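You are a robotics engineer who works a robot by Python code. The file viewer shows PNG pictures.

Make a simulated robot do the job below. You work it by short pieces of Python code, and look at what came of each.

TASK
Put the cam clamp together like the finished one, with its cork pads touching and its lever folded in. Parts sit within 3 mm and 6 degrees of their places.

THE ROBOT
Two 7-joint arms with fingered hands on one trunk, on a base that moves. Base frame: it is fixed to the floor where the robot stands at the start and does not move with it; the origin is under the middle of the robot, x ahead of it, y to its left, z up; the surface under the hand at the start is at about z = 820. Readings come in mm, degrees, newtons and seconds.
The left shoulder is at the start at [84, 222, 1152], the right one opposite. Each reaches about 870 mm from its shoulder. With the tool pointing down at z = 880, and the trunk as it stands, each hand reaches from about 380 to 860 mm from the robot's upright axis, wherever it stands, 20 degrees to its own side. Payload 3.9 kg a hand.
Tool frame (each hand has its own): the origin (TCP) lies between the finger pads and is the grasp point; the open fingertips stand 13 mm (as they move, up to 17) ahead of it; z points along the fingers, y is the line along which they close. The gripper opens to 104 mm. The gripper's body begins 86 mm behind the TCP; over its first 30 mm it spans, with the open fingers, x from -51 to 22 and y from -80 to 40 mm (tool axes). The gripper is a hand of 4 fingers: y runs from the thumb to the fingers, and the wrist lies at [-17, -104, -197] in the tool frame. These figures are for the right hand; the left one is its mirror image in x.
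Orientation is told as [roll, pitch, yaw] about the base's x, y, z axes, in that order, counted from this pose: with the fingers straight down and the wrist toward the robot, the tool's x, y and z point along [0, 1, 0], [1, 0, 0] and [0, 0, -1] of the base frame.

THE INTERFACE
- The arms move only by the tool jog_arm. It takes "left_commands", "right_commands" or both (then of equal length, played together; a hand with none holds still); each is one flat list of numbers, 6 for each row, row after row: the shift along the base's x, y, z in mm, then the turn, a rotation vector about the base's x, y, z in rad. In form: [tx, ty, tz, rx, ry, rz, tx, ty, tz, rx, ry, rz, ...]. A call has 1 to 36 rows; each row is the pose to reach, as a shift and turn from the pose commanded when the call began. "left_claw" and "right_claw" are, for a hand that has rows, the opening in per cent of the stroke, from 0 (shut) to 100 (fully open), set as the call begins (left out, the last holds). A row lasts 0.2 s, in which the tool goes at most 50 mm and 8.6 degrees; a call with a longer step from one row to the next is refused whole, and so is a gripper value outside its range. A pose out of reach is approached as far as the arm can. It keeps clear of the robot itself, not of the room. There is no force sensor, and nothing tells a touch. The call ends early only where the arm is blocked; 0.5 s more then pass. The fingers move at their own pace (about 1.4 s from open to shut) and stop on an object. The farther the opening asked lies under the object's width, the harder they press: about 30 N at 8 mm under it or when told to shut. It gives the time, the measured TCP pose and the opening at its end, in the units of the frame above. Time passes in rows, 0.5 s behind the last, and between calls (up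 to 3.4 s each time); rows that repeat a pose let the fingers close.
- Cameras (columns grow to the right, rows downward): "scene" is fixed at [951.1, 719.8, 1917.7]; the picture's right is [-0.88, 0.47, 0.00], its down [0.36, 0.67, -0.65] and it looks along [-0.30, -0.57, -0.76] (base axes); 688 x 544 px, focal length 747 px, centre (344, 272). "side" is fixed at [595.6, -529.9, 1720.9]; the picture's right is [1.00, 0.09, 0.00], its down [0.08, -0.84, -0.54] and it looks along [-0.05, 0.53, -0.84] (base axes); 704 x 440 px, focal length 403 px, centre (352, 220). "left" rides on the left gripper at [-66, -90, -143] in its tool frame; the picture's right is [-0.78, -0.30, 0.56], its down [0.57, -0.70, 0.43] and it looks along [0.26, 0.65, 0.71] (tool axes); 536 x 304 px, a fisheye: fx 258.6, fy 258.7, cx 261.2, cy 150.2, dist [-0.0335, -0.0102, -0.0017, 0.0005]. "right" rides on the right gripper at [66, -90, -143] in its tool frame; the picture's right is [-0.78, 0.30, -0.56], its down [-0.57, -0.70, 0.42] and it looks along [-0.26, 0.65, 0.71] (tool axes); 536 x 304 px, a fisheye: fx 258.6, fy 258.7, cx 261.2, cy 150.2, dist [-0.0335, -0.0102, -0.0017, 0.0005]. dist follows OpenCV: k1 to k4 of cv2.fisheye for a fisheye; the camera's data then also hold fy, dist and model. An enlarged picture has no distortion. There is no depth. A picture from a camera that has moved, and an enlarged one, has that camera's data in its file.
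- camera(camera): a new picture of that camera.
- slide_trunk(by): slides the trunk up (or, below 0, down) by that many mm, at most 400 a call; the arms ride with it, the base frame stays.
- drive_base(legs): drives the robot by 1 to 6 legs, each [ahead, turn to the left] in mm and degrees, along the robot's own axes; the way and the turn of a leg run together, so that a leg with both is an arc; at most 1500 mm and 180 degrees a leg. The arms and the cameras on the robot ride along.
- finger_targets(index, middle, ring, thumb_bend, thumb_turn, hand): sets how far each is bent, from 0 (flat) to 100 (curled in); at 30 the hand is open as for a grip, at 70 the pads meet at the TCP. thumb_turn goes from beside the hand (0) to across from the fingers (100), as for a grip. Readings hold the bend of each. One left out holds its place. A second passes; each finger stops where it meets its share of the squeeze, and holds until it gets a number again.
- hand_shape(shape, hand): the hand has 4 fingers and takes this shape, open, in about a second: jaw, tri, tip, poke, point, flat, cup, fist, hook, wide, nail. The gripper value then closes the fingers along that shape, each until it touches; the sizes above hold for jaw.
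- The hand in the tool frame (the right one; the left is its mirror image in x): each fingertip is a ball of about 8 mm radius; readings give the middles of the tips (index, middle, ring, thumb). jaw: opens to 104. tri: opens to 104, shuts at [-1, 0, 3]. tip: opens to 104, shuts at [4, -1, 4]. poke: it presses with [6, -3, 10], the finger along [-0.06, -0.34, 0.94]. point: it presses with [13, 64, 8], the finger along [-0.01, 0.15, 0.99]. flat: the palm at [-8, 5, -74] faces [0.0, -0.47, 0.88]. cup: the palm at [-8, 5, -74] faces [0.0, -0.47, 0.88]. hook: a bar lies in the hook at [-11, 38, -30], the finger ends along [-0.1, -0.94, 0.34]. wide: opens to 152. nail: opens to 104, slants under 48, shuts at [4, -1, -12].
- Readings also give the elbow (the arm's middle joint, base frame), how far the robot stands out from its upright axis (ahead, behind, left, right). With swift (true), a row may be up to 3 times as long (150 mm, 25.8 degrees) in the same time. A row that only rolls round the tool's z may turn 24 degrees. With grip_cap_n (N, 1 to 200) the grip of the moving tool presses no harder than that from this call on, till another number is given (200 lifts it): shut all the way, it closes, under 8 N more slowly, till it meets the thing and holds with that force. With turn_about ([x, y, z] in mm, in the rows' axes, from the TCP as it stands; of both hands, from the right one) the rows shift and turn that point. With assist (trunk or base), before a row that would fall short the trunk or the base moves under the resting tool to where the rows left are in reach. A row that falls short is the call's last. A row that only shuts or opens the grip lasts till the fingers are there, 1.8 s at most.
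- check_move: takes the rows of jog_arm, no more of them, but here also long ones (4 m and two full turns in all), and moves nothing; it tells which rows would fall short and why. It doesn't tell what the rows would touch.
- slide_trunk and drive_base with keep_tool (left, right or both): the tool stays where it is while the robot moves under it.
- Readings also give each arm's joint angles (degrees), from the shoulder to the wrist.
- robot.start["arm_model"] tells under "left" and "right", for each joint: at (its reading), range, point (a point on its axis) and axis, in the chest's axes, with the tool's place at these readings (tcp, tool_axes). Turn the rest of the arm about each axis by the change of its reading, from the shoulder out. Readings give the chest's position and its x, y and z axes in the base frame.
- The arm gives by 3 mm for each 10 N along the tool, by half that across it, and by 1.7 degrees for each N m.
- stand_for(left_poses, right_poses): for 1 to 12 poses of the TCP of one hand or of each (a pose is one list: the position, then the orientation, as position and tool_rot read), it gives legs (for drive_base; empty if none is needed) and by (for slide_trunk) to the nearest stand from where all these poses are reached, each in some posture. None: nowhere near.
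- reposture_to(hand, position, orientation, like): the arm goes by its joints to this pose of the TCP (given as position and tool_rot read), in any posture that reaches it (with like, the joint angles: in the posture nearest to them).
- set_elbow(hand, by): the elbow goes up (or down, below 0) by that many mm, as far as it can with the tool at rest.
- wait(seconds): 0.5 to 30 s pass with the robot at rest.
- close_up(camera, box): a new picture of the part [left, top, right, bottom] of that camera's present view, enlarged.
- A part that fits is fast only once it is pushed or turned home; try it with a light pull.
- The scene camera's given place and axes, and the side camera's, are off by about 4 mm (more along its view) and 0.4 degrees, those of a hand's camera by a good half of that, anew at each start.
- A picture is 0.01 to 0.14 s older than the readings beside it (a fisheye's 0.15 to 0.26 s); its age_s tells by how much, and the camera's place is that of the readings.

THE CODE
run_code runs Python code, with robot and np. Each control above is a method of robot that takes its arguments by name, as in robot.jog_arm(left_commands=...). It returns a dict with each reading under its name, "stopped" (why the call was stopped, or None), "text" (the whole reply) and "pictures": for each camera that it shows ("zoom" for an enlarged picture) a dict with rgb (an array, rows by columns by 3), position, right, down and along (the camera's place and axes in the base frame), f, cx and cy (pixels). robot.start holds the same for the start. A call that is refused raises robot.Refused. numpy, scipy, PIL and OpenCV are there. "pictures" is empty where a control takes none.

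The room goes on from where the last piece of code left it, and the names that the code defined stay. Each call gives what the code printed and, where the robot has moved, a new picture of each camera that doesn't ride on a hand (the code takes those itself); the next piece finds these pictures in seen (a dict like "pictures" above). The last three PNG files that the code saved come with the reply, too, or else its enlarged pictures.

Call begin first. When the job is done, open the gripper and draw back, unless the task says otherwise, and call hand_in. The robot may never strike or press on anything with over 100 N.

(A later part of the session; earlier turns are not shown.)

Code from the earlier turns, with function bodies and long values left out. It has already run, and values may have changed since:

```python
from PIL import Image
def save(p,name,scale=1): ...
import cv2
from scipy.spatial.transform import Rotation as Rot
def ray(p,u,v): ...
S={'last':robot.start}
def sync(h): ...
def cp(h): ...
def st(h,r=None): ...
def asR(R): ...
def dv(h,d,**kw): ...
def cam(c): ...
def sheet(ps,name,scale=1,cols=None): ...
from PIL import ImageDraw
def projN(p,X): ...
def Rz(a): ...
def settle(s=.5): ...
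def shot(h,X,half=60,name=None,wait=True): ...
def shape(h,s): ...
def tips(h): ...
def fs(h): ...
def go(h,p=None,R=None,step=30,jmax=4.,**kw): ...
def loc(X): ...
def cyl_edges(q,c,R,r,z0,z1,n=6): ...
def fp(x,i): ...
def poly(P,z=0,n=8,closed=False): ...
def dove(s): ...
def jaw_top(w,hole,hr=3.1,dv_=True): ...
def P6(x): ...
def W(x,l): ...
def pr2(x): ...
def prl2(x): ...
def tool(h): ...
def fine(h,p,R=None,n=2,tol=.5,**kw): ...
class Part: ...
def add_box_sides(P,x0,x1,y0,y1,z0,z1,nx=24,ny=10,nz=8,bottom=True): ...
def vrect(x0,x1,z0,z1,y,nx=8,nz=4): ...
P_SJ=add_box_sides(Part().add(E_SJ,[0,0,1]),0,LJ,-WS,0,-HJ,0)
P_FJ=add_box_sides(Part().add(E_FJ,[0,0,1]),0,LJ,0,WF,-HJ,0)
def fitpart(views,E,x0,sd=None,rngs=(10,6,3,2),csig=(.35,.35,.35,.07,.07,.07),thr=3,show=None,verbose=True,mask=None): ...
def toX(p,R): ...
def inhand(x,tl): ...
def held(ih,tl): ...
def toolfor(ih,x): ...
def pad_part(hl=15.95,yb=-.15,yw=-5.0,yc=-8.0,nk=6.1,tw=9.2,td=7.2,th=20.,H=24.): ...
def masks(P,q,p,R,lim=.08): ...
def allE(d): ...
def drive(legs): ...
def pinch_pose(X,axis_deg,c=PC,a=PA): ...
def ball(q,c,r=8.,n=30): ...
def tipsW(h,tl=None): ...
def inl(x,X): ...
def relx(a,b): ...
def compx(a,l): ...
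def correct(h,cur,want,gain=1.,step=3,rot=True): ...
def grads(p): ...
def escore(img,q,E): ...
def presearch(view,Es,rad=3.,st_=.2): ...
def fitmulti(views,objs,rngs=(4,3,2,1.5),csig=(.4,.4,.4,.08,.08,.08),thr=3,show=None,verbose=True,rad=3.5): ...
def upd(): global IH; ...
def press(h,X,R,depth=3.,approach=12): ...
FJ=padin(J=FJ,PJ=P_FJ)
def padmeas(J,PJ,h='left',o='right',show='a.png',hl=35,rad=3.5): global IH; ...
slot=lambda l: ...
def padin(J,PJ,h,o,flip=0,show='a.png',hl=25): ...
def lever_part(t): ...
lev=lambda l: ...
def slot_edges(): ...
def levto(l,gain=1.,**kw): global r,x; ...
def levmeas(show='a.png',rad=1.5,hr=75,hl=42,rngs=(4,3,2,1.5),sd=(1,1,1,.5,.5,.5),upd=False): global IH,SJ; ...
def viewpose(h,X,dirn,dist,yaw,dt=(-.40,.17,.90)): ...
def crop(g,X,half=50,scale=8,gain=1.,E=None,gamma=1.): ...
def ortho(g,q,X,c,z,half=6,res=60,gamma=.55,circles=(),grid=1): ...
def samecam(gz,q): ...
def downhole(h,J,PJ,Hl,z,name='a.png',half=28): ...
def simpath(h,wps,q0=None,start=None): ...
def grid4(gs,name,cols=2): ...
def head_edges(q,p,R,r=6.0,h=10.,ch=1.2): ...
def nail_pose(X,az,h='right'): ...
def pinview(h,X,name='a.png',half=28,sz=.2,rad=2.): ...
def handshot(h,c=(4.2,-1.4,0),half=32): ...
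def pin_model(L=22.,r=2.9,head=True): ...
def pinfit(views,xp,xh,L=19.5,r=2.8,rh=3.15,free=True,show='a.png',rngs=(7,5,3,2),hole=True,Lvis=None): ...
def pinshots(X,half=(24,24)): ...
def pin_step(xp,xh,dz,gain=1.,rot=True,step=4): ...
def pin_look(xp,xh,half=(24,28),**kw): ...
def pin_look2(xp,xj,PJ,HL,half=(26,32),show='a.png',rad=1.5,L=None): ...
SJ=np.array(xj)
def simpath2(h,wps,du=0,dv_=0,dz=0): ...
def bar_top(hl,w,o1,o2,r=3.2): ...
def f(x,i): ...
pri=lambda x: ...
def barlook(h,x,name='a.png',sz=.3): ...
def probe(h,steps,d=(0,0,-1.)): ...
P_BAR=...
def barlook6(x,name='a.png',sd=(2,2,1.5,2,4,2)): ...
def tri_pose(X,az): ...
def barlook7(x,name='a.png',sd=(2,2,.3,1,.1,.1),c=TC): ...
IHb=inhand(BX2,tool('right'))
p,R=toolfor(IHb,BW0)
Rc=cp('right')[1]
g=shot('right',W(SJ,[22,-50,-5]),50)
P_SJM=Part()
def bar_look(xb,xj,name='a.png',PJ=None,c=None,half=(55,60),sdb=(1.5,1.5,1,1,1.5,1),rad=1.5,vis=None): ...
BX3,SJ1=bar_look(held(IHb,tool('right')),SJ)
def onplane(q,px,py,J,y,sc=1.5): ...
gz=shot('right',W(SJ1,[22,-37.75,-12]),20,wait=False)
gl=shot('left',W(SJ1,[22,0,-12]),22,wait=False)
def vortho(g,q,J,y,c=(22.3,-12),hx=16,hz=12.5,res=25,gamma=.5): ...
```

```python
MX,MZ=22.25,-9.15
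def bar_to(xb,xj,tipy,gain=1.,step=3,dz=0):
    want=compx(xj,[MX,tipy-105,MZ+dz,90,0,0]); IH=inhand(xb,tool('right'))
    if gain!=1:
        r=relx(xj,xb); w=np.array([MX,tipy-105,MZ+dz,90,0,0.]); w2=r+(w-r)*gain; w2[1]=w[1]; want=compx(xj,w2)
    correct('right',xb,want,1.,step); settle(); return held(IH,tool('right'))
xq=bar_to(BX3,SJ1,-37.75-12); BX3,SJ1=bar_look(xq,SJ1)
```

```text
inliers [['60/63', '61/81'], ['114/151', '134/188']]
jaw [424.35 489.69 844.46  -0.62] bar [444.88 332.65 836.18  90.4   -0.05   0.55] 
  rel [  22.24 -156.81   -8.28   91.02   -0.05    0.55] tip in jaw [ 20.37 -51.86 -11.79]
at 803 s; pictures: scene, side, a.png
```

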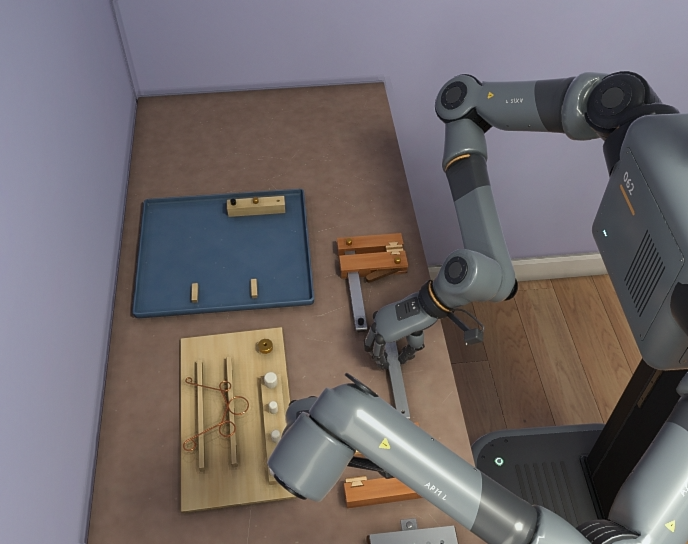

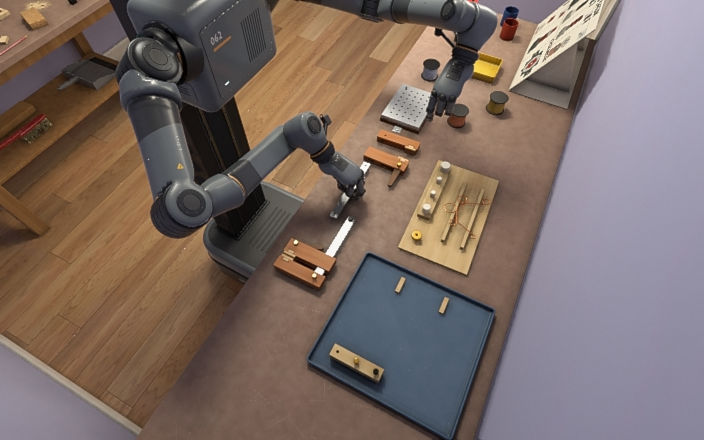

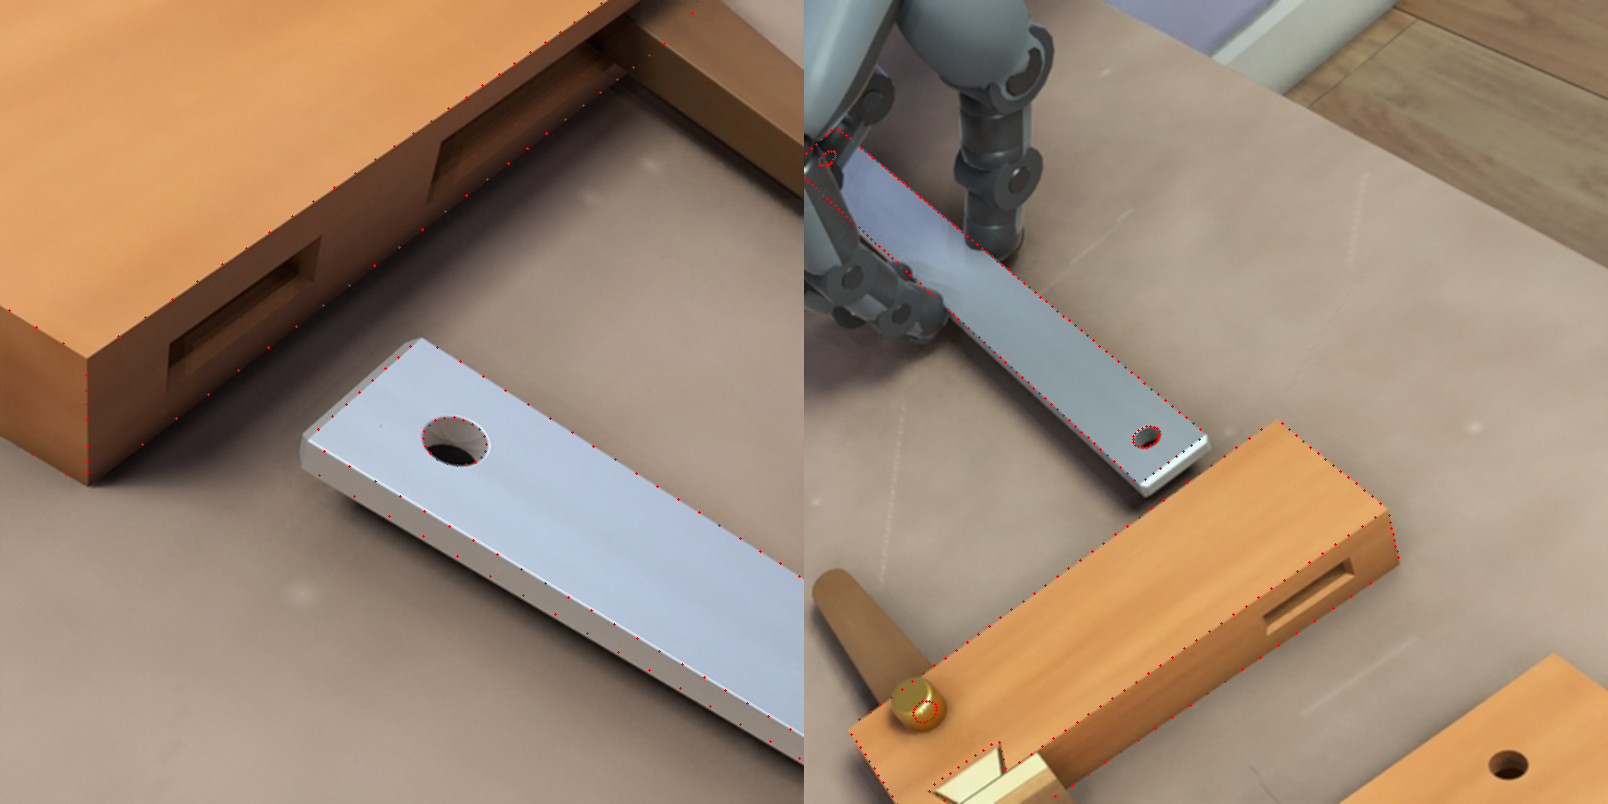

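```python
def ihs(xb):
    IH=inhand(xb,S['vv'][0]['tool']); print('  in hand',IH[0].round(2),Rot.from_matrix(IH[1]@np.diag([1,-1,-1.])).as_euler('xyz',degrees=True).round(2))
ihs(BX3); print(IHb[0],Rot.from_matrix(IHb[1]@np.diag([1,-1,-1.])).as_euler('xyz',degrees=True))
xq=bar_to(BX3,SJ1,-37.75-3,gain=.9); print(relx(SJ1,xq)); BX3,SJ1=bar_look(xq,SJ1,vis=lambda x:x>-20); ihs(BX3); fs('right')
```

```text
in hand [ 8.53 -1.2   1.1 ] [ 2.45 -1.09 -1.27]
[ 8.13 -1.4   0.75] [ 2.51 -0.53 -1.  ]
[  23.21 -145.68   -9.45   90.      0.48    0.03]
 inliers [['73/80', '61/82'], ['125/164', '83/112']]
jaw [425.48 489.89 844.66  -0.61] bar [445.61 344.14 834.46  88.49  -0.4    0.63] 
  rel [  21.68 -145.53  -10.2    89.1    -0.4     0.63] tip in jaw [ 23.35 -40.58 -13.86]
  in hand [ 8.92 -1.6   1.66] [ 1.55 -1.73 -0.4 ]
right tri w 12.0 bend [65.0, 65.0, 100.0, 64.0, 100.0] tips [[7.6, 13.5, 4.1], [-11.0, 14.4, 4.9], [-30.0, -4.6, -63.8], [0.2, -17.9, 2.7]]
at 805 s; pictures: scene, side, a.png
```

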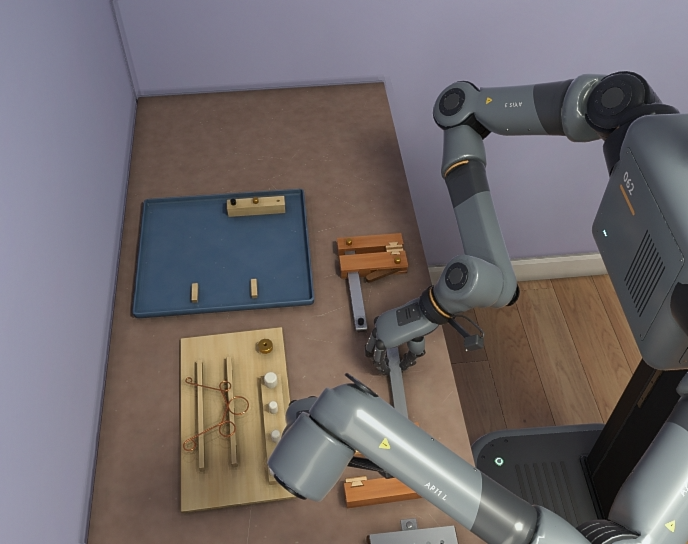

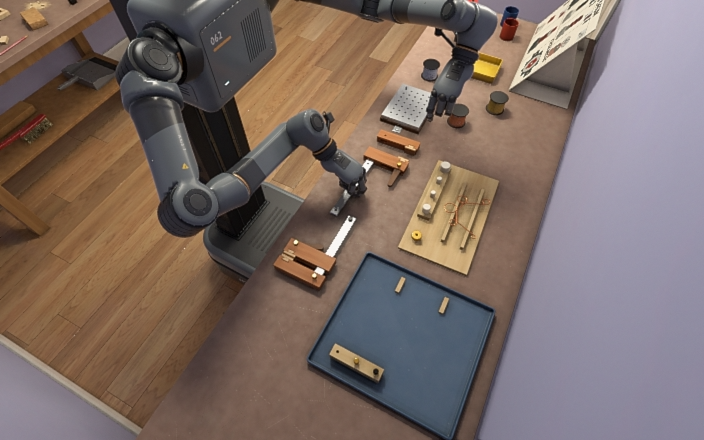

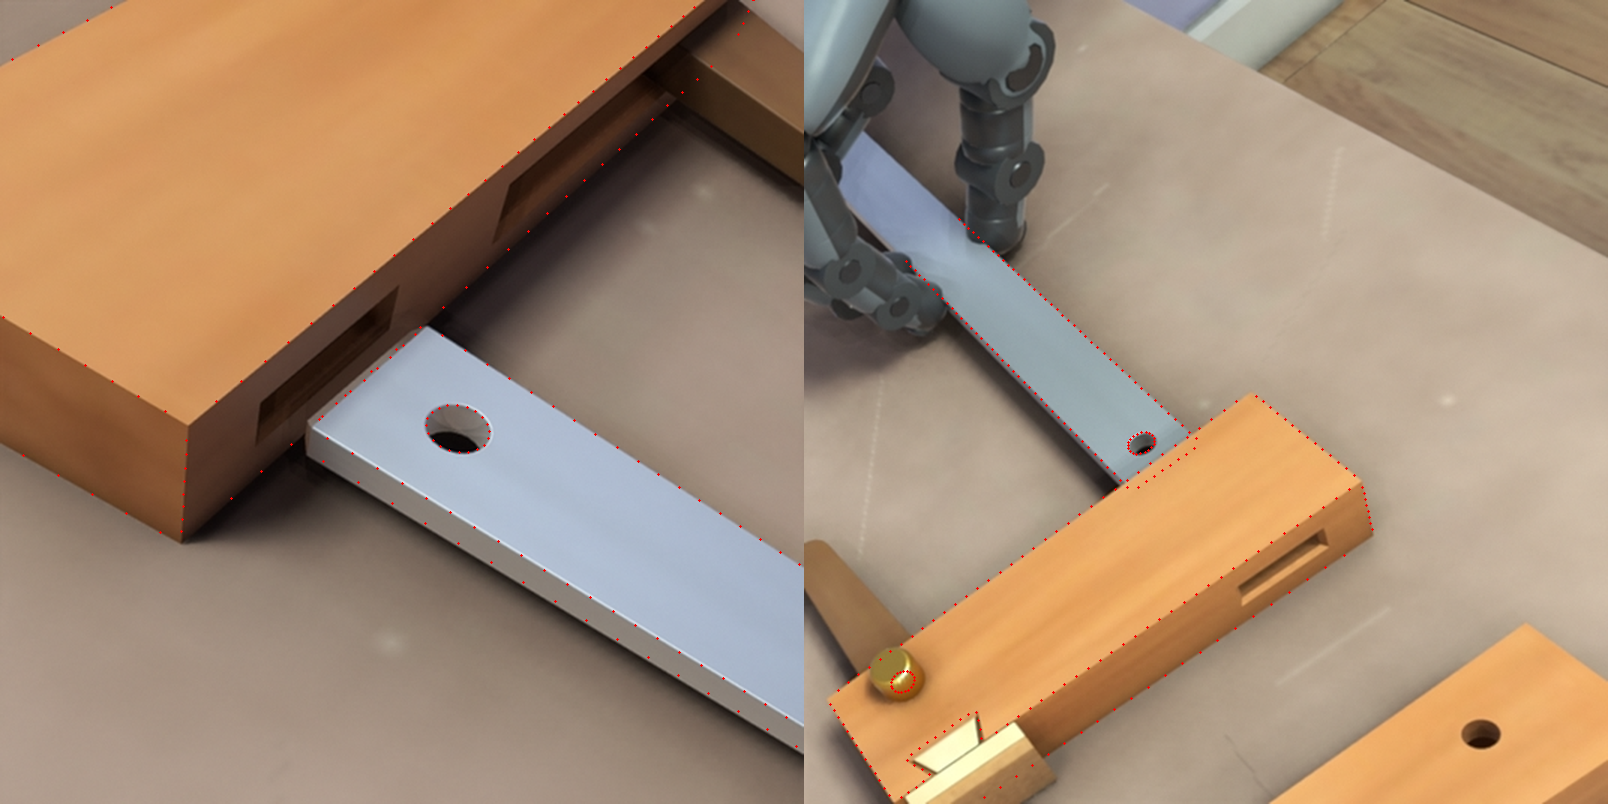

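```python
for it in range(4):
    xq=bar_to(BX3,SJ1,-37.75-2.5,gain=.75,dz=.2); BX3,SJ1=bar_look(xq,SJ1,vis=lambda x:x>-20); ihs(BX3)
    t=inl(SJ1,W(BX3,[105,0,0]))
    if abs(t[0]-MX)<.8 and abs(t[2]-MZ)<.7: break
else: raise SystemExit
IHb=inhand(BX3,tool('right')); d=P6(SJ1)[1]@np.array([0,11,0.])
dv('right',d,step=1.5); settle(); BX3,SJ2=bar_look(held(IHb,tool('right')),SJ1,'b.png',vis=lambda x:(x>-20)&(x<90)); ihs(BX3)
```

```text
inliers [['81/86', '61/81'], ['124/164', '87/112']]
jaw [424.92 490.17 844.9   -0.68] bar [445.1  345.53 835.47  88.89  -0.5    0.2 ] 
  rel [  21.89 -144.39   -9.43   89.57   -0.5     0.2 ] tip in jaw [ 22.7 -39.4 -12.3]
  in hand [ 8.78 -1.44  1.98] [ 1.52 -1.78 -0.39]
right pos [447.34 347.11 836.4 ] rot [ 1.6 -1.9 -1.4] w 12.0 | cmd [446.77 347.66 836.  ] [ 1.42 -1.78 -1.36] | J [ 50  47 -88 127  10 -82 102] elb [ 281.  -17. 1076.] | stop None t 808.2
 inliers [['95/105', '33/46'], ['128/172', '69/79']]
jaw [425.23 490.31 844.83  -0.62] bar [446.41 356.28 835.07  89.59  -0.04  -0.4 ] 
  rel [  22.63 -133.79   -9.76   90.21   -0.04   -0.4 ] tip in jaw [ 22.24 -28.78 -11.52]
  in hand [ 8.89 -1.5   0.96] [ 1.91 -1.16 -0.94]
at 809 s; pictures: scene, side, a.png, b.png
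```

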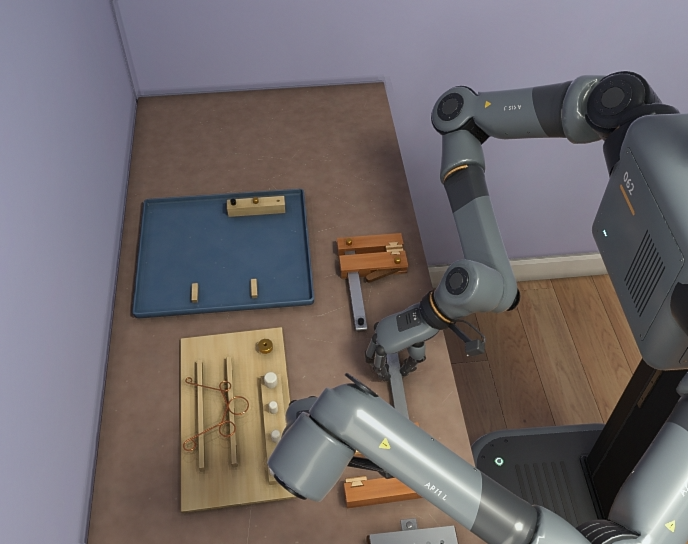

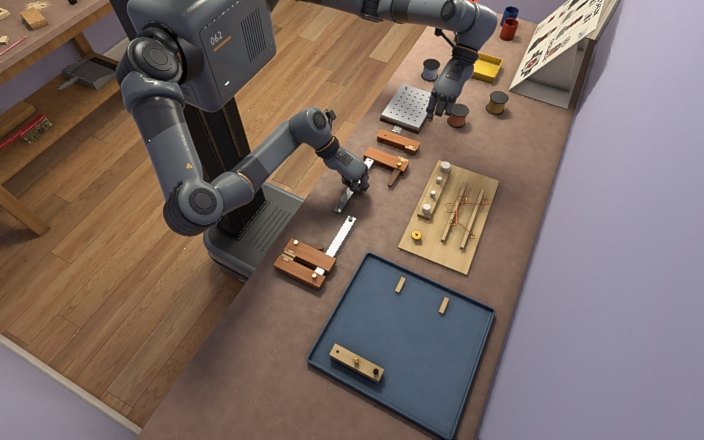

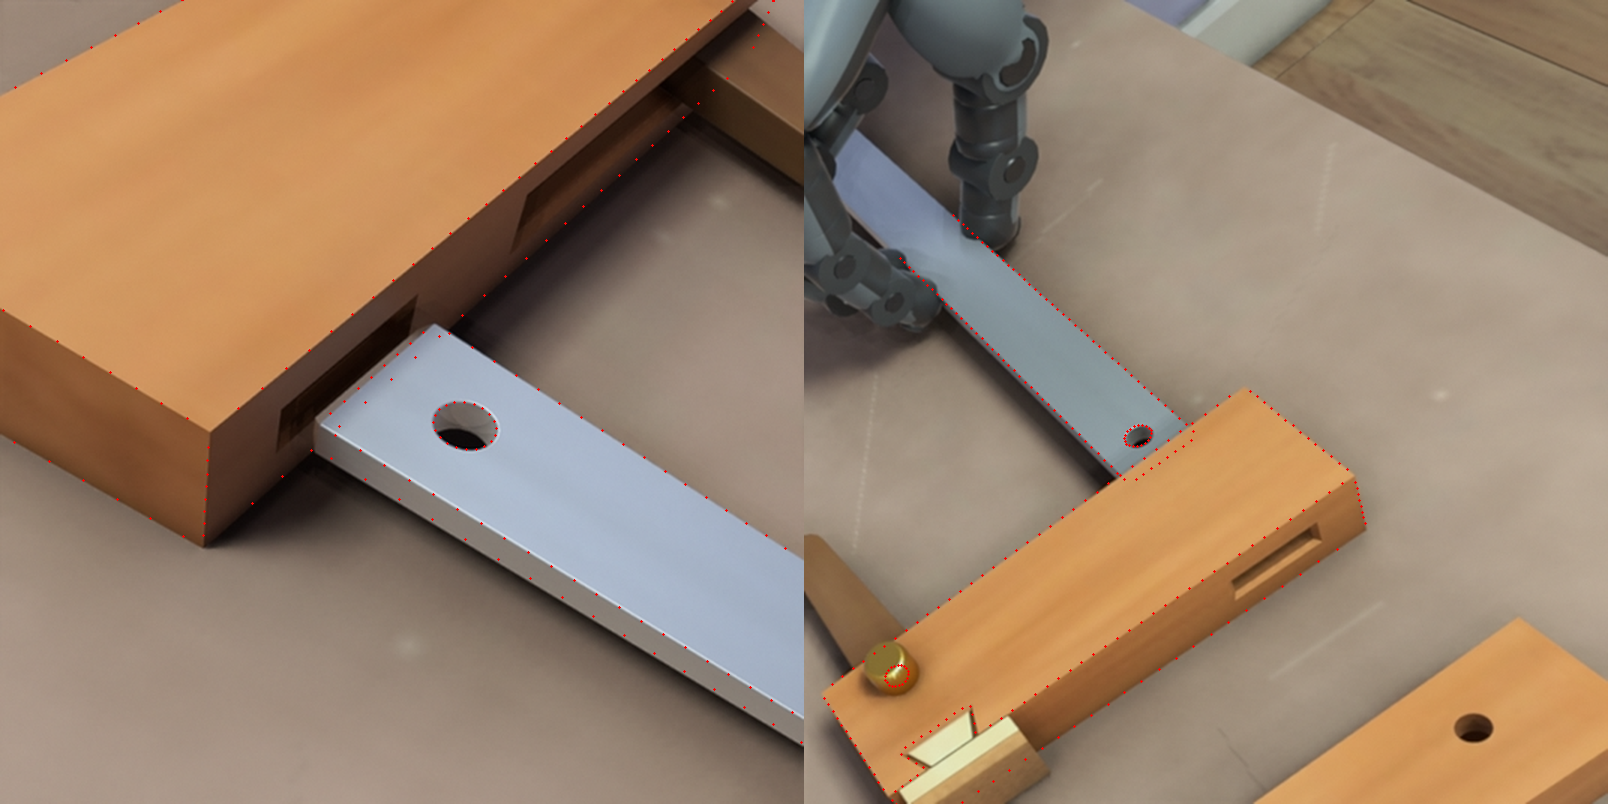

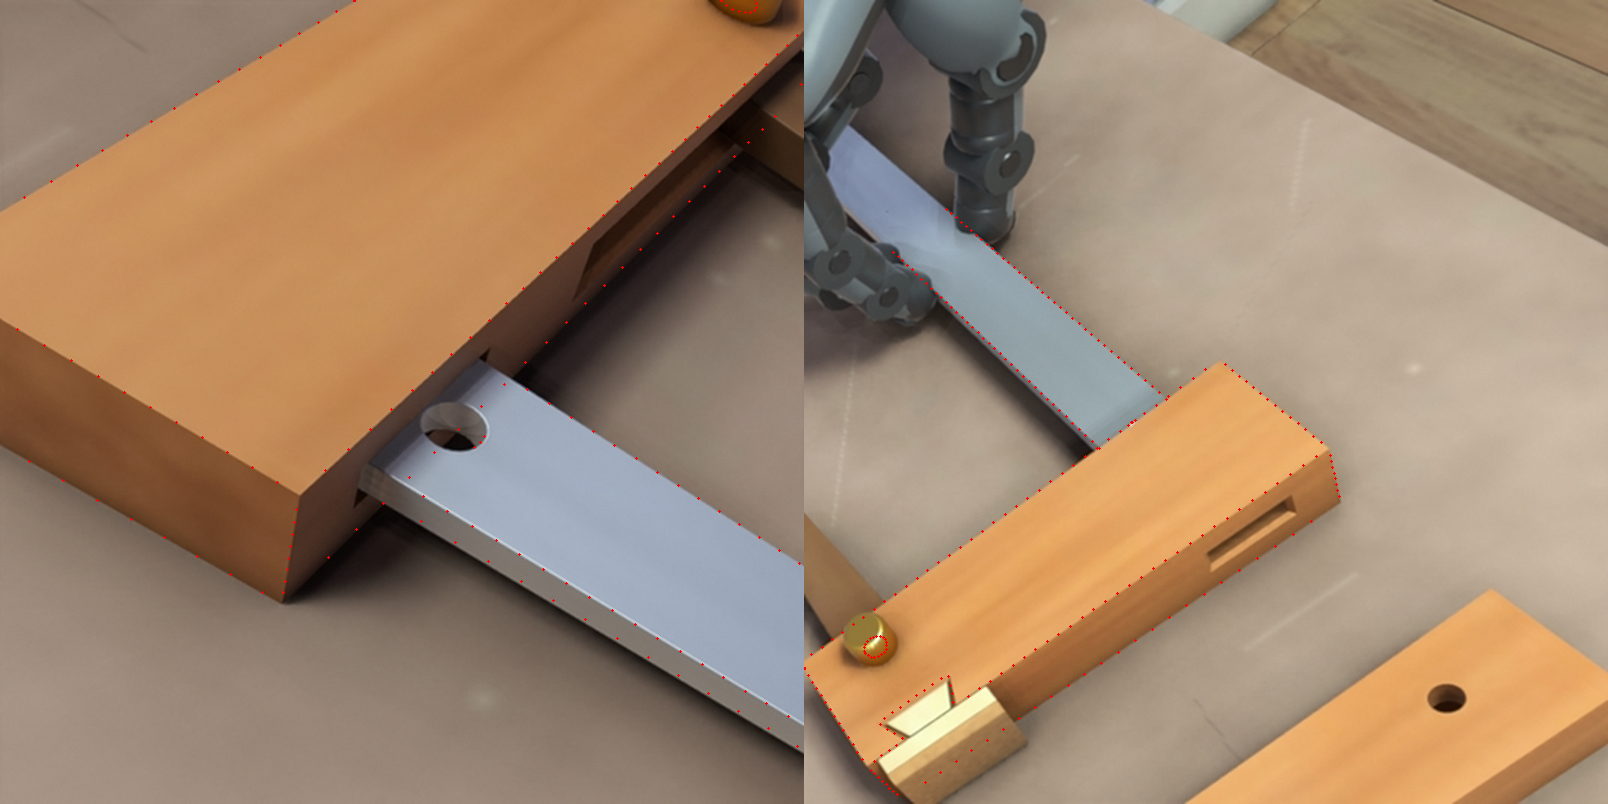

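```python
def feed(dy,dx=0,dz=0,name='a.png',cx=None):
    global BX3,SJ2,IHb
    IHb=inhand(BX3,tool('right')); d=P6(SJ2)[1]@np.array([dx,dy,dz]); dv('right',d,step=2); settle(); xq=held(IHb,tool('right'))
    yb=relx(SJ2,xq)[1]; lo,hi=-37.75-yb-3,-yb+3
    BX3,SJ2=bar_look(xq,SJ2,name,c=W(SJ2,[30,-25,-5]),half=(60,70),vis=lambda x:(x>-20)&((x<lo)|(x>hi)),sdb=(1,.5,.7,.7,.7,.5)); ihs(BX3)
feed(16,-.2,.4); feed(18,name='b.png')
```

```text
right pos [446.77 364.06 837.1 ] rot [ 1.6 -1.9 -1.4] w 11.9 | cmd [446.75 363.66 836.4 ] [ 1.42 -1.78 -1.36] | J [ 51  44 -89 125  11 -84 103] elb [ 293.    1. 1076.] | stop None t 811.3
 inliers [['132/161', '25/35'], ['136/174', '52/66']]
jaw [425.27 490.39 844.96  -0.67] bar [445.63 372.46 835.83  88.99   0.13  -0.17] 
  rel [  21.75 -117.68   -9.13   89.66    0.13   -0.17] tip in jaw [ 22.36 -12.68 -11.3 ]
  in hand [ 8.95 -1.61  1.53] [ 2.13 -1.4  -0.4 ]
right pos [446.99 380.9  835.2 ] rot [ 1.7 -2.1 -1.6] w 12.3 | cmd [446.96 381.66 836.4 ] [ 1.42 -1.78 -1.36] | J [ 51  41 -88 123  11 -86 103] elb [ 299.   18. 1069.] | stop None t 814.7
 inliers [['107/137', '30/39'], ['129/174', '53/62']]
jaw [424.66 491.02 844.92  -1.12] bar [444.86 390.05 834.95  89.28   0.13  -0.94] 
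  rel [  22.18 -100.56   -9.97   90.41    0.13   -0.94] tip in jaw [ 21.43   4.46 -10.74]
  in hand [ 9.27 -1.75  1.36] [ 2.26 -0.7  -0.79]
at 816 s; pictures: scene, side, a.png, b.png
```

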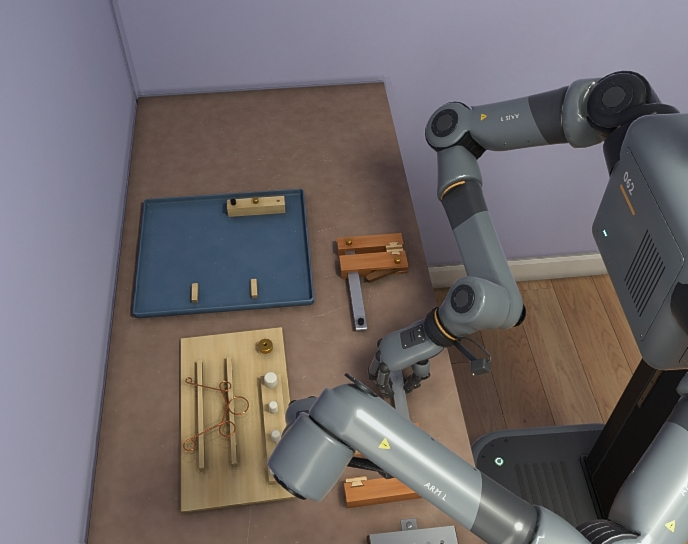

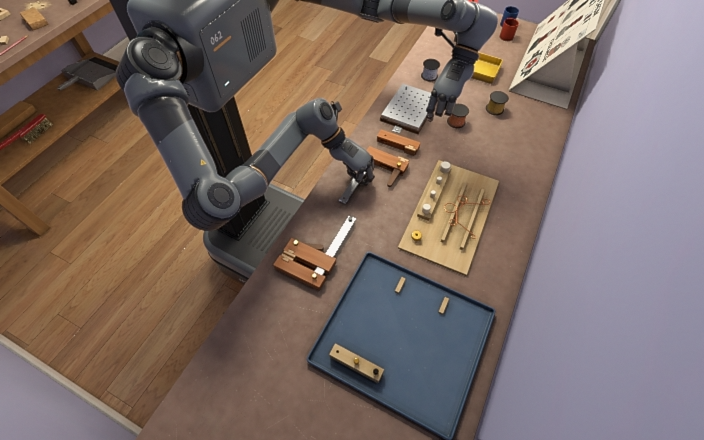

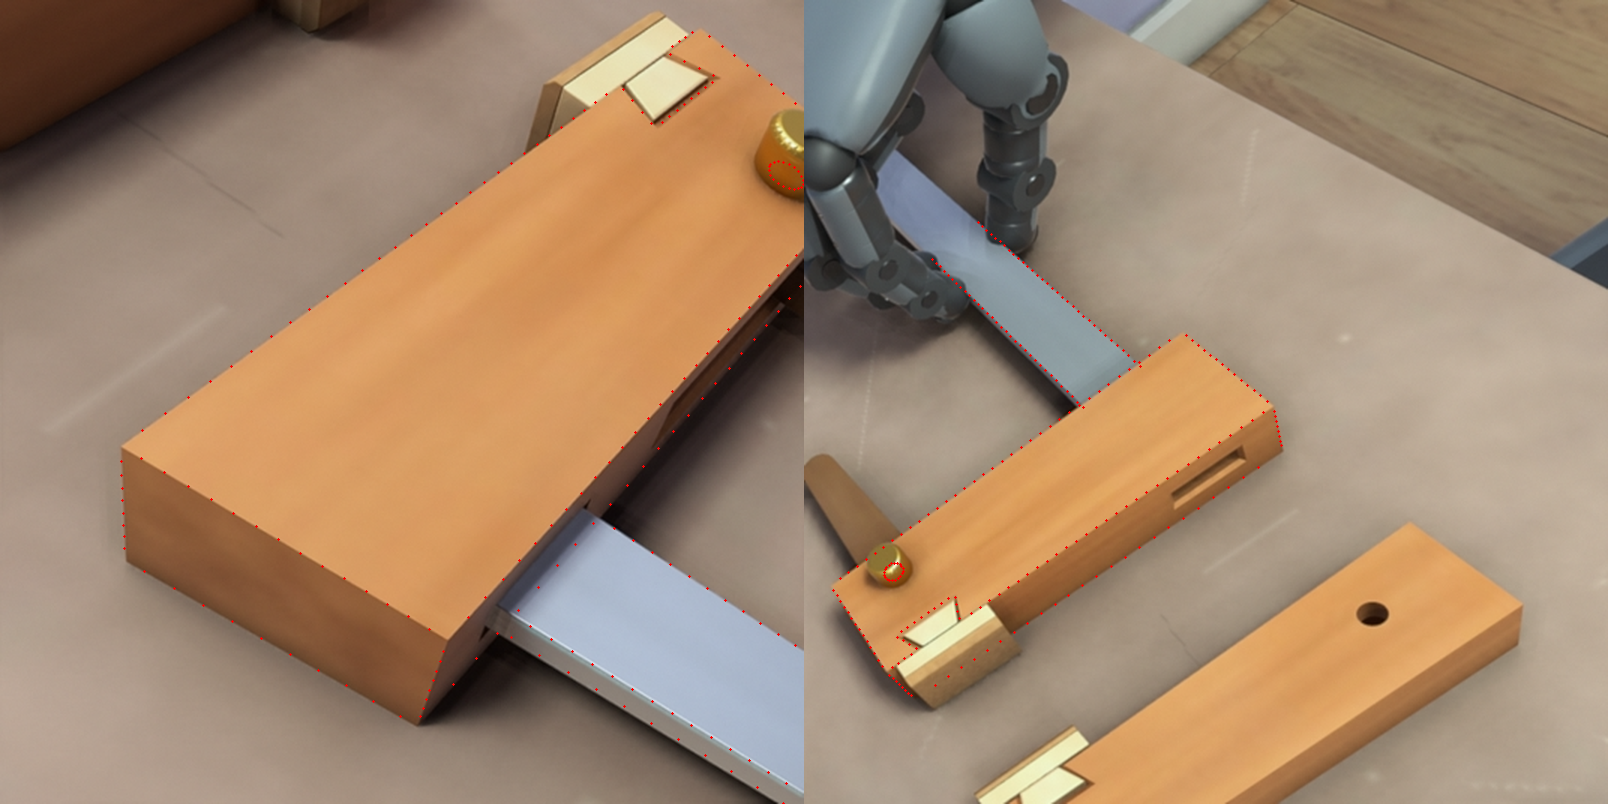

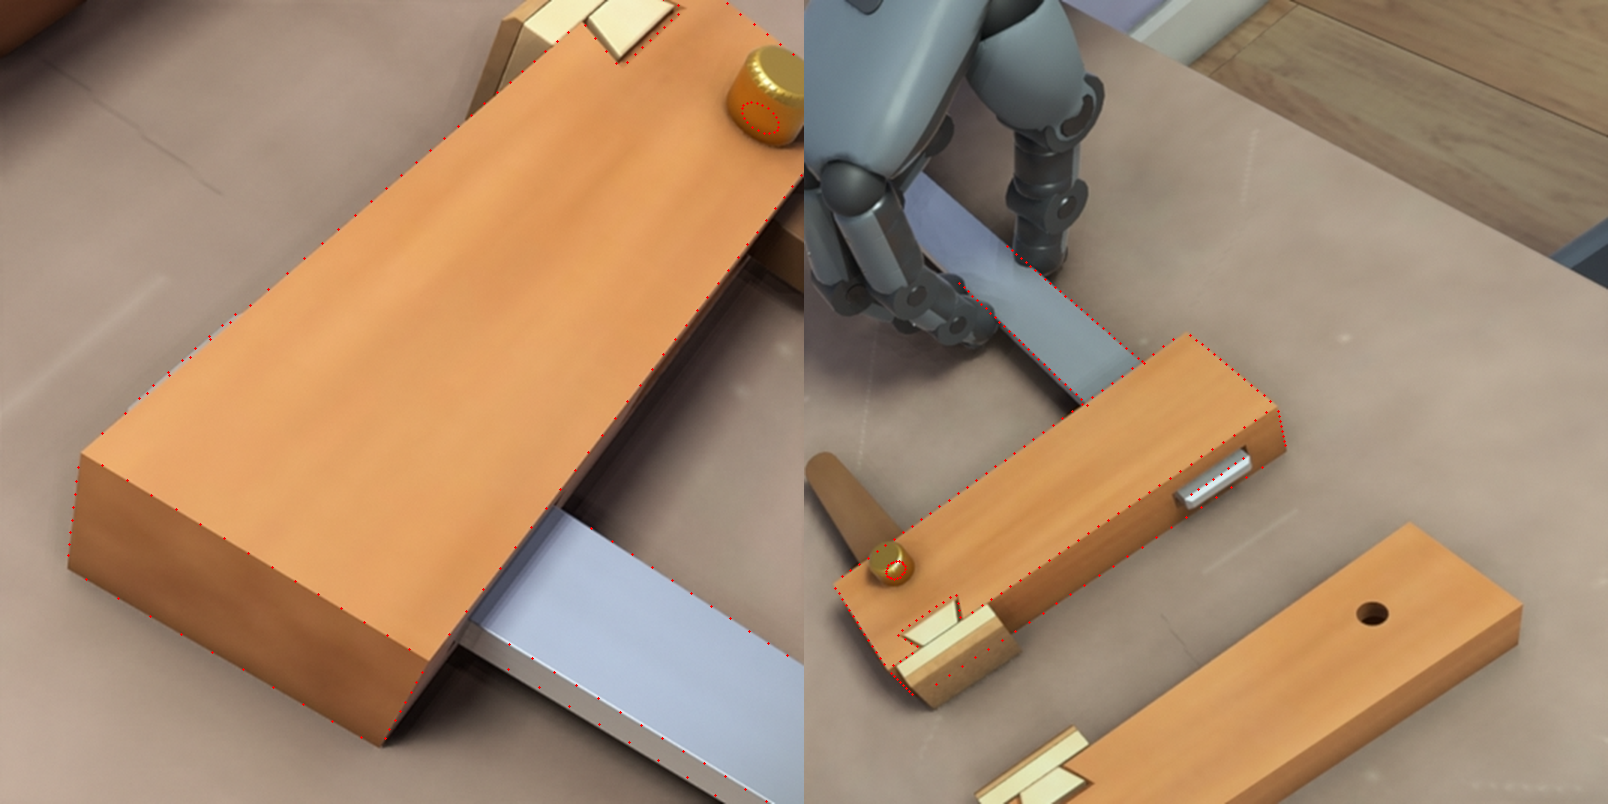

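```python
feed(15,0,.8); feed(15,0,0,name='b.png')
gF=shot('left',W(FJ,[63,15,0]),85,wait=False); gF2=shot('right',W(FJ,[40,10,-5]),55,wait=False)
FJ1,=fitmulti([gF,gF2],[(P_FJ,FJ,[2,2,.3,1])],rngs=(7,5,3,2),rad=2,show='c.png'); print(FJ1,relx(SJ2,FJ1))
```

```text
right pos [448.08 396.7  837.9 ] rot [ 1.7 -2.1 -1.5] w 12.3 | cmd [447.25 396.65 837.2 ] [ 1.42 -1.78 -1.36] | J [ 52  38 -88 122  12 -87 103] elb [ 306.   31. 1064.] | stop None t 817.6
 inliers [['103/121', '54/72'], ['128/174', '68/82']]
jaw [424.85 491.22 845.12  -1.12] bar [446.09 405.5  836.9   89.66  -0.07   0.64] 
  rel [ 22.92 -85.29  -8.22  90.78  -0.07   0.64] tip in jaw [ 21.48  19.67 -11.9 ]
  in hand [ 9.13 -1.78  1.61] [ 2.02 -2.18 -1.13]
right pos [447.8  412.14 837.6 ] rot [ 1.6 -1.9 -1.5] w 12.4 | cmd [447.55 411.65 837.2 ] [ 1.42 -1.78 -1.36] | J [ 53  34 -88 120  13 -88 104] elb [ 314.   43. 1063.] | stop None t 820.5
 inliers [['34/112', '34/52'], ['56/174', '60/82']]
jaw [425.4  493.94 845.43  -1.88] bar [445.5  420.91 837.04  88.68   1.31   0.91] 
  rel [ 22.48 -72.34  -8.39  90.56   1.31   0.91] tip in jaw [ 21.41  32.61 -12.56]
  in hand [ 8.91 -2.31  0.91] [ 3.29 -2.5  -0.16]
 inliers [['158/174'], ['166/174']]
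[426.4  537.85 845.05   2.39] [-0.44 43.92 -0.37  4.27  0.    0.  ]
at 822 s; pictures: scene, side, a.png, b.png, c.png
```

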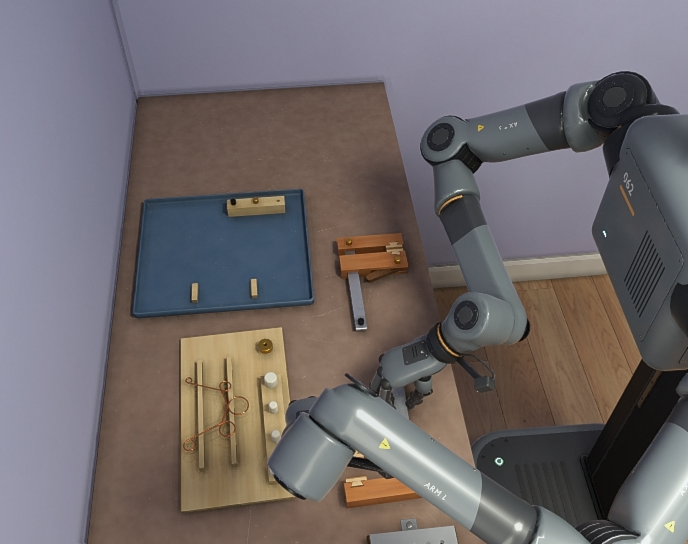

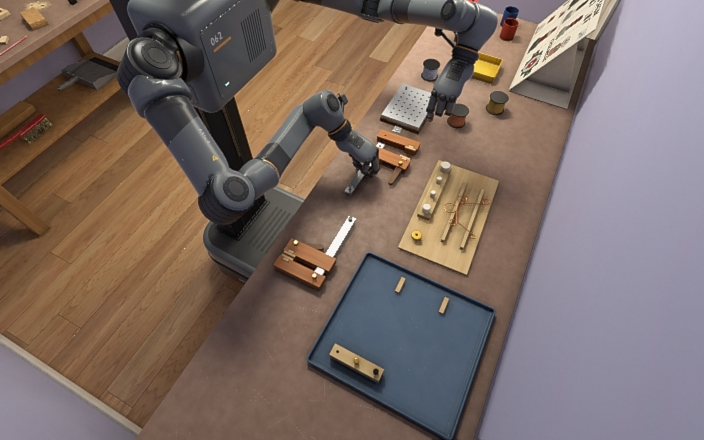

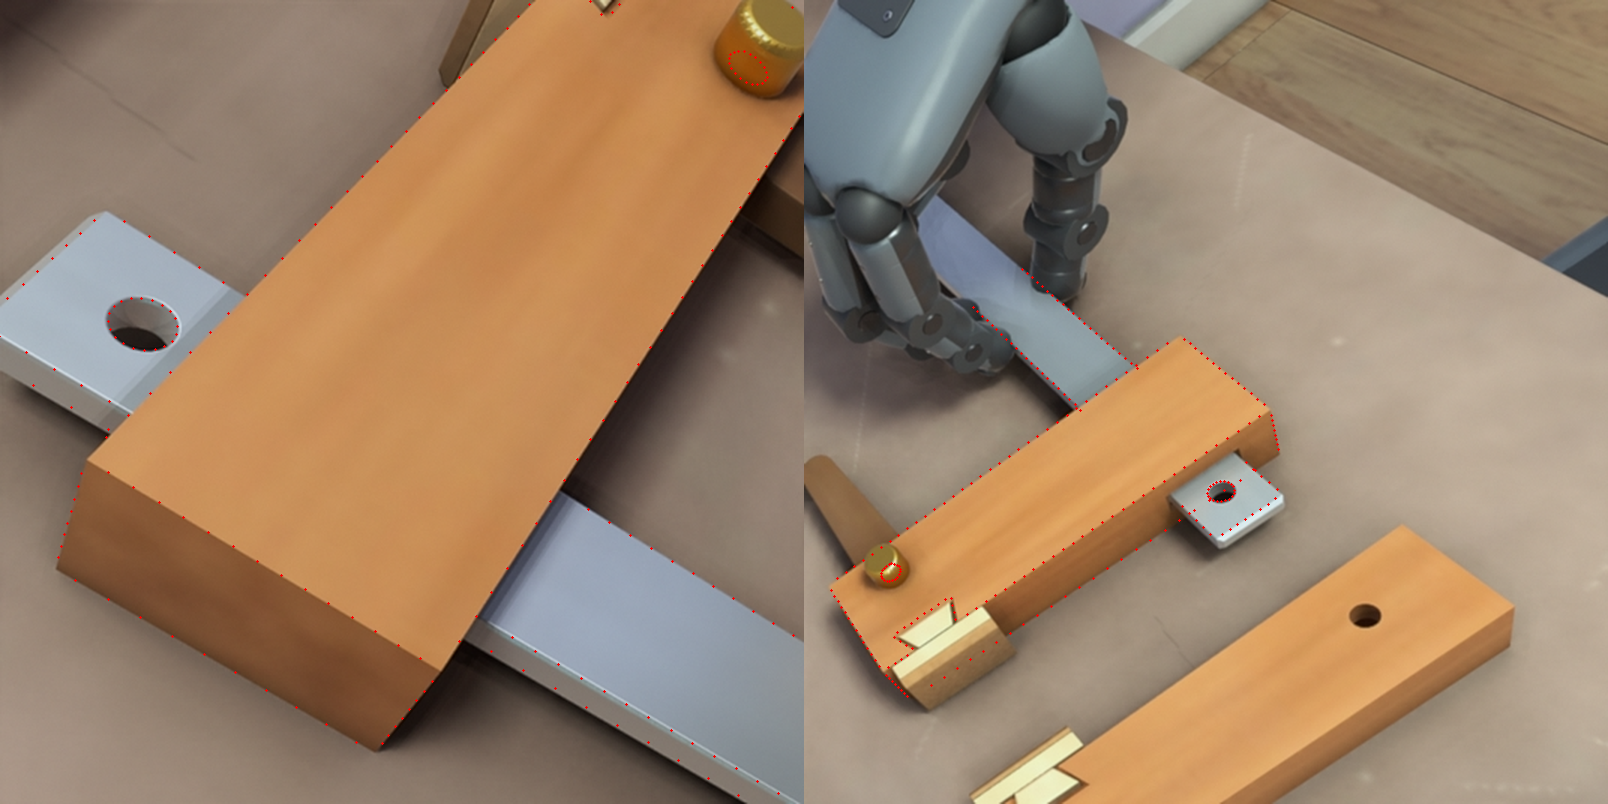

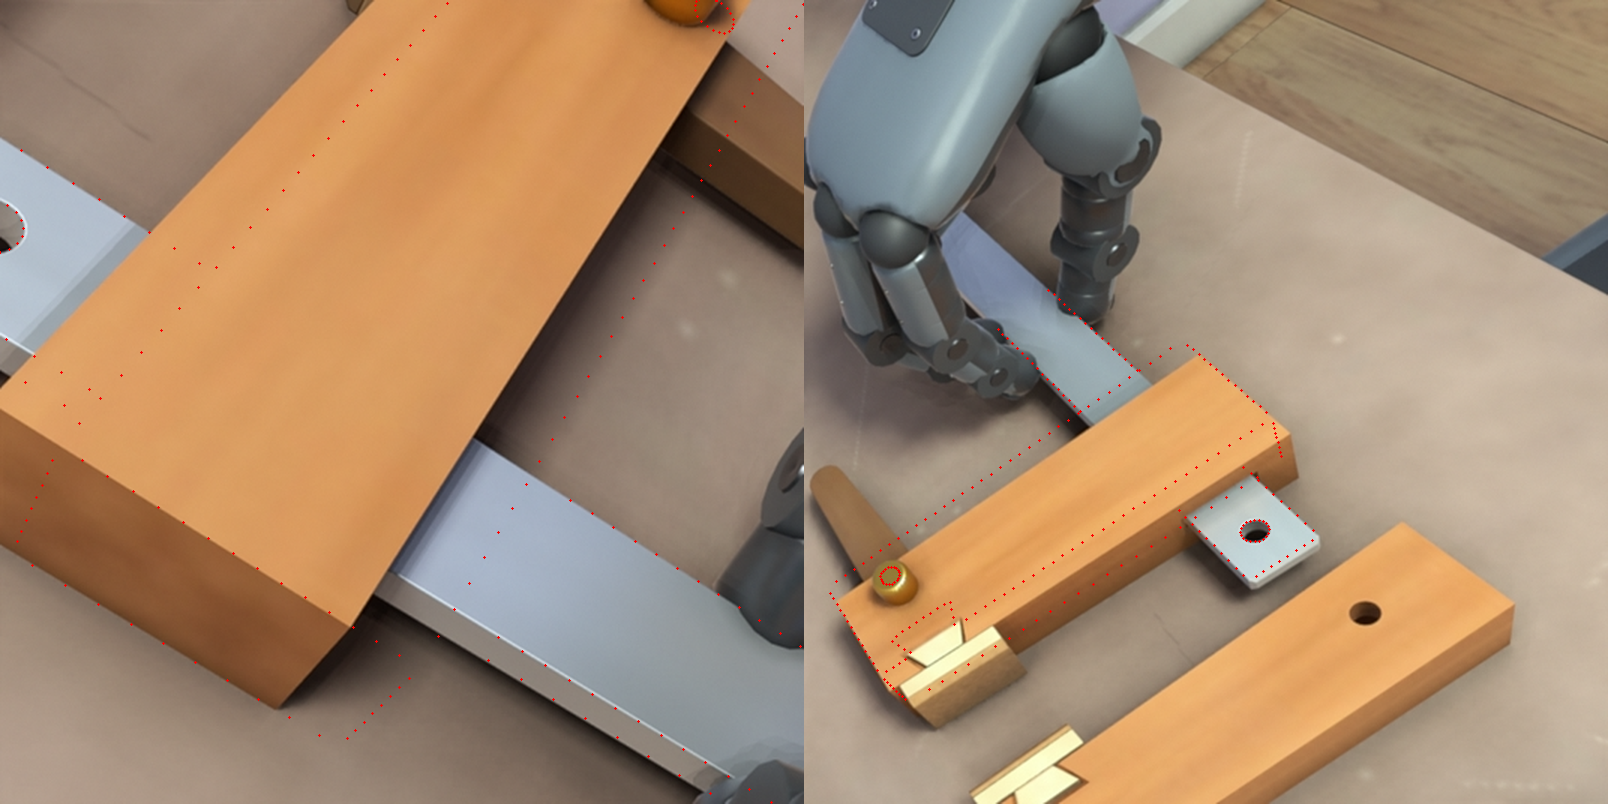

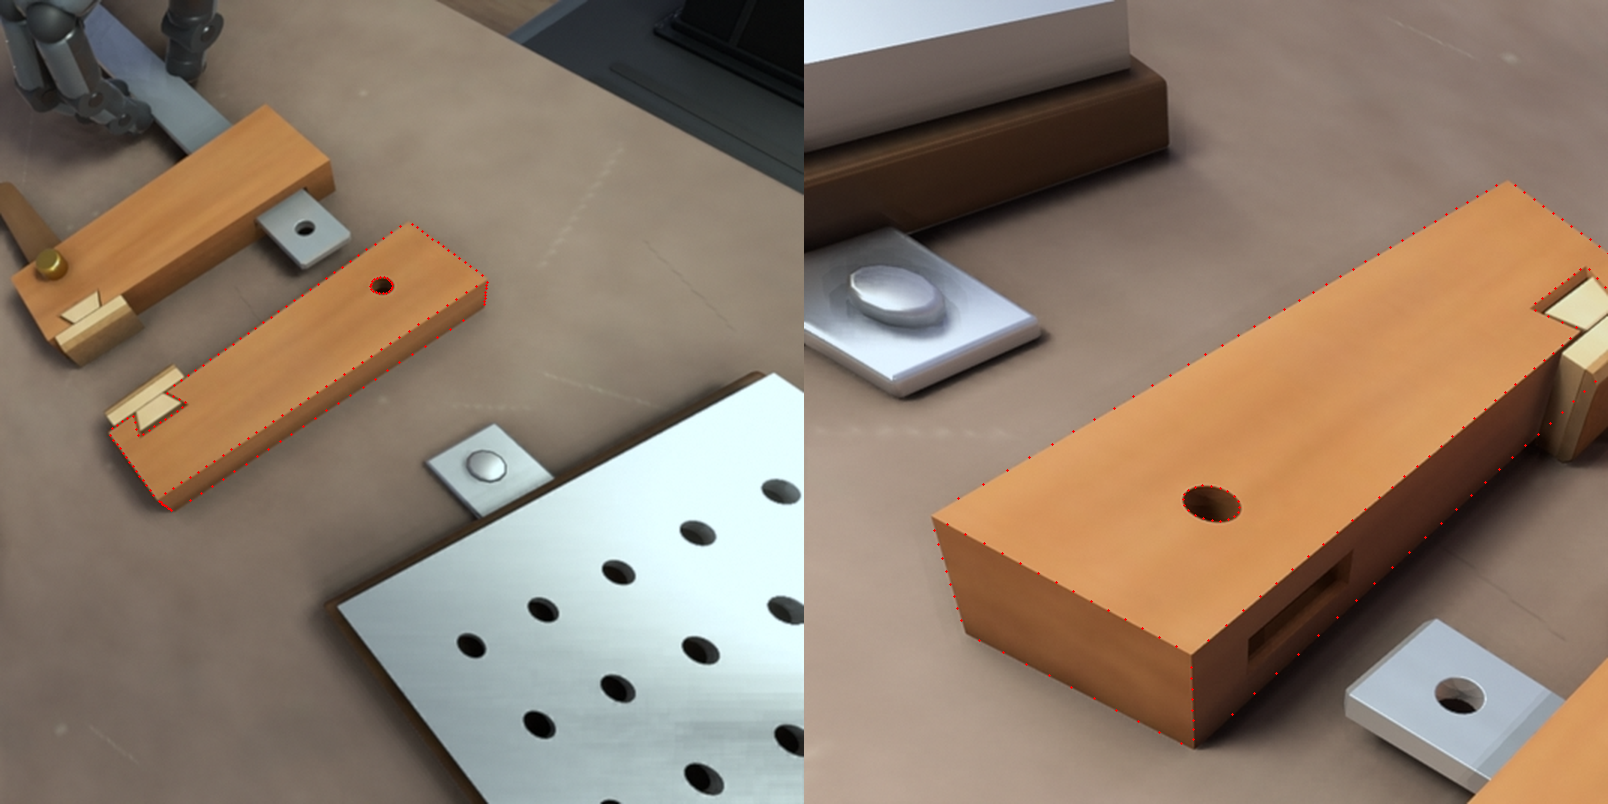

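```python
dv('right',[0,0,-1.1],step=1); 
SJ2=np.array([425.4,499.5,845,-1.9]); feed(0.01,name='a.png')
shape('left','point'); S['last']=robot.wait(seconds=1); fs('left')
ti=tips('left')[0]; Rl=asR([0,0,-90]); print(ti)
pl=W(SJ2,[45.5,19,-9])-Rl@ti; print(pl)
simpath('left',[(pl+[0,0,90],Rl),(pl,Rl),(pl+[0,-36,0],Rl)])
```

```text
right pos [446.31 413.15 835.9 ] rot [ 1.6 -1.9 -1.5] w 12.4 | cmd [447.55 411.65 836.1 ] [ 1.42 -1.78 -1.36] | J [ 53  34 -88 120  13 -88 104] elb [ 313.   47. 1062.] | stop None t 822.4
right pos [446.16 412.98 835.9 ] rot [ 1.6 -1.9 -1.5] w 12.4 | cmd [447.55 411.66 836.1 ] [ 1.42 -1.78 -1.36] | J [ 53  34 -88 120  13 -88 104] elb [ 312.   47. 1059.] | stop None t 822.6
 inliers [['103/117', '50/67'], ['134/174', '63/82']]
jaw [426.37 500.69 845.11  -2.1 ] bar [445.48 421.7  835.88  88.16   0.03   0.02] 
  rel [ 21.99 -78.24  -9.23  90.25   0.03   0.02] tip in jaw [ 21.53  26.76 -11.77]
  in hand [ 8.58 -1.2   0.75] [ 2.01 -1.61  0.36]
left point w 0.2 bend [29.0, 100.0, 100.0, 99.0, 87.0] tips [[-13.4, 63.0, 0.6], [10.5, -6.2, -56.6], [30.0, -9.8, -61.7], [-18.7, 30.7, -26.7]]
[-13.4  63.    0.6]
[485.93 581.02 836.71]
[485.93 581.02 926.71] [  0.   0. -90.] q [ 18.  58. -14. 117.  94. -83. -48.] min|q6| 83.0 err 0.0 elb [ 189.  834. 1059.]
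[485.93 581.02 836.71] [  0.   0. -90.] q [ 15.  54. -21. 111.  86. -77. -56.] min|q6| 77.0 err 0.0 elb [ 177.  821. 1032.]
[485.93 545.02 836.71] [  0.   0. -90.] q [ 17.  51. -25. 112.  83. -76. -52.] min|q6| 76.0 err 0.0 elb [ 188.  809. 1024.]
at 826 s; pictures: scene, side, a.png
```

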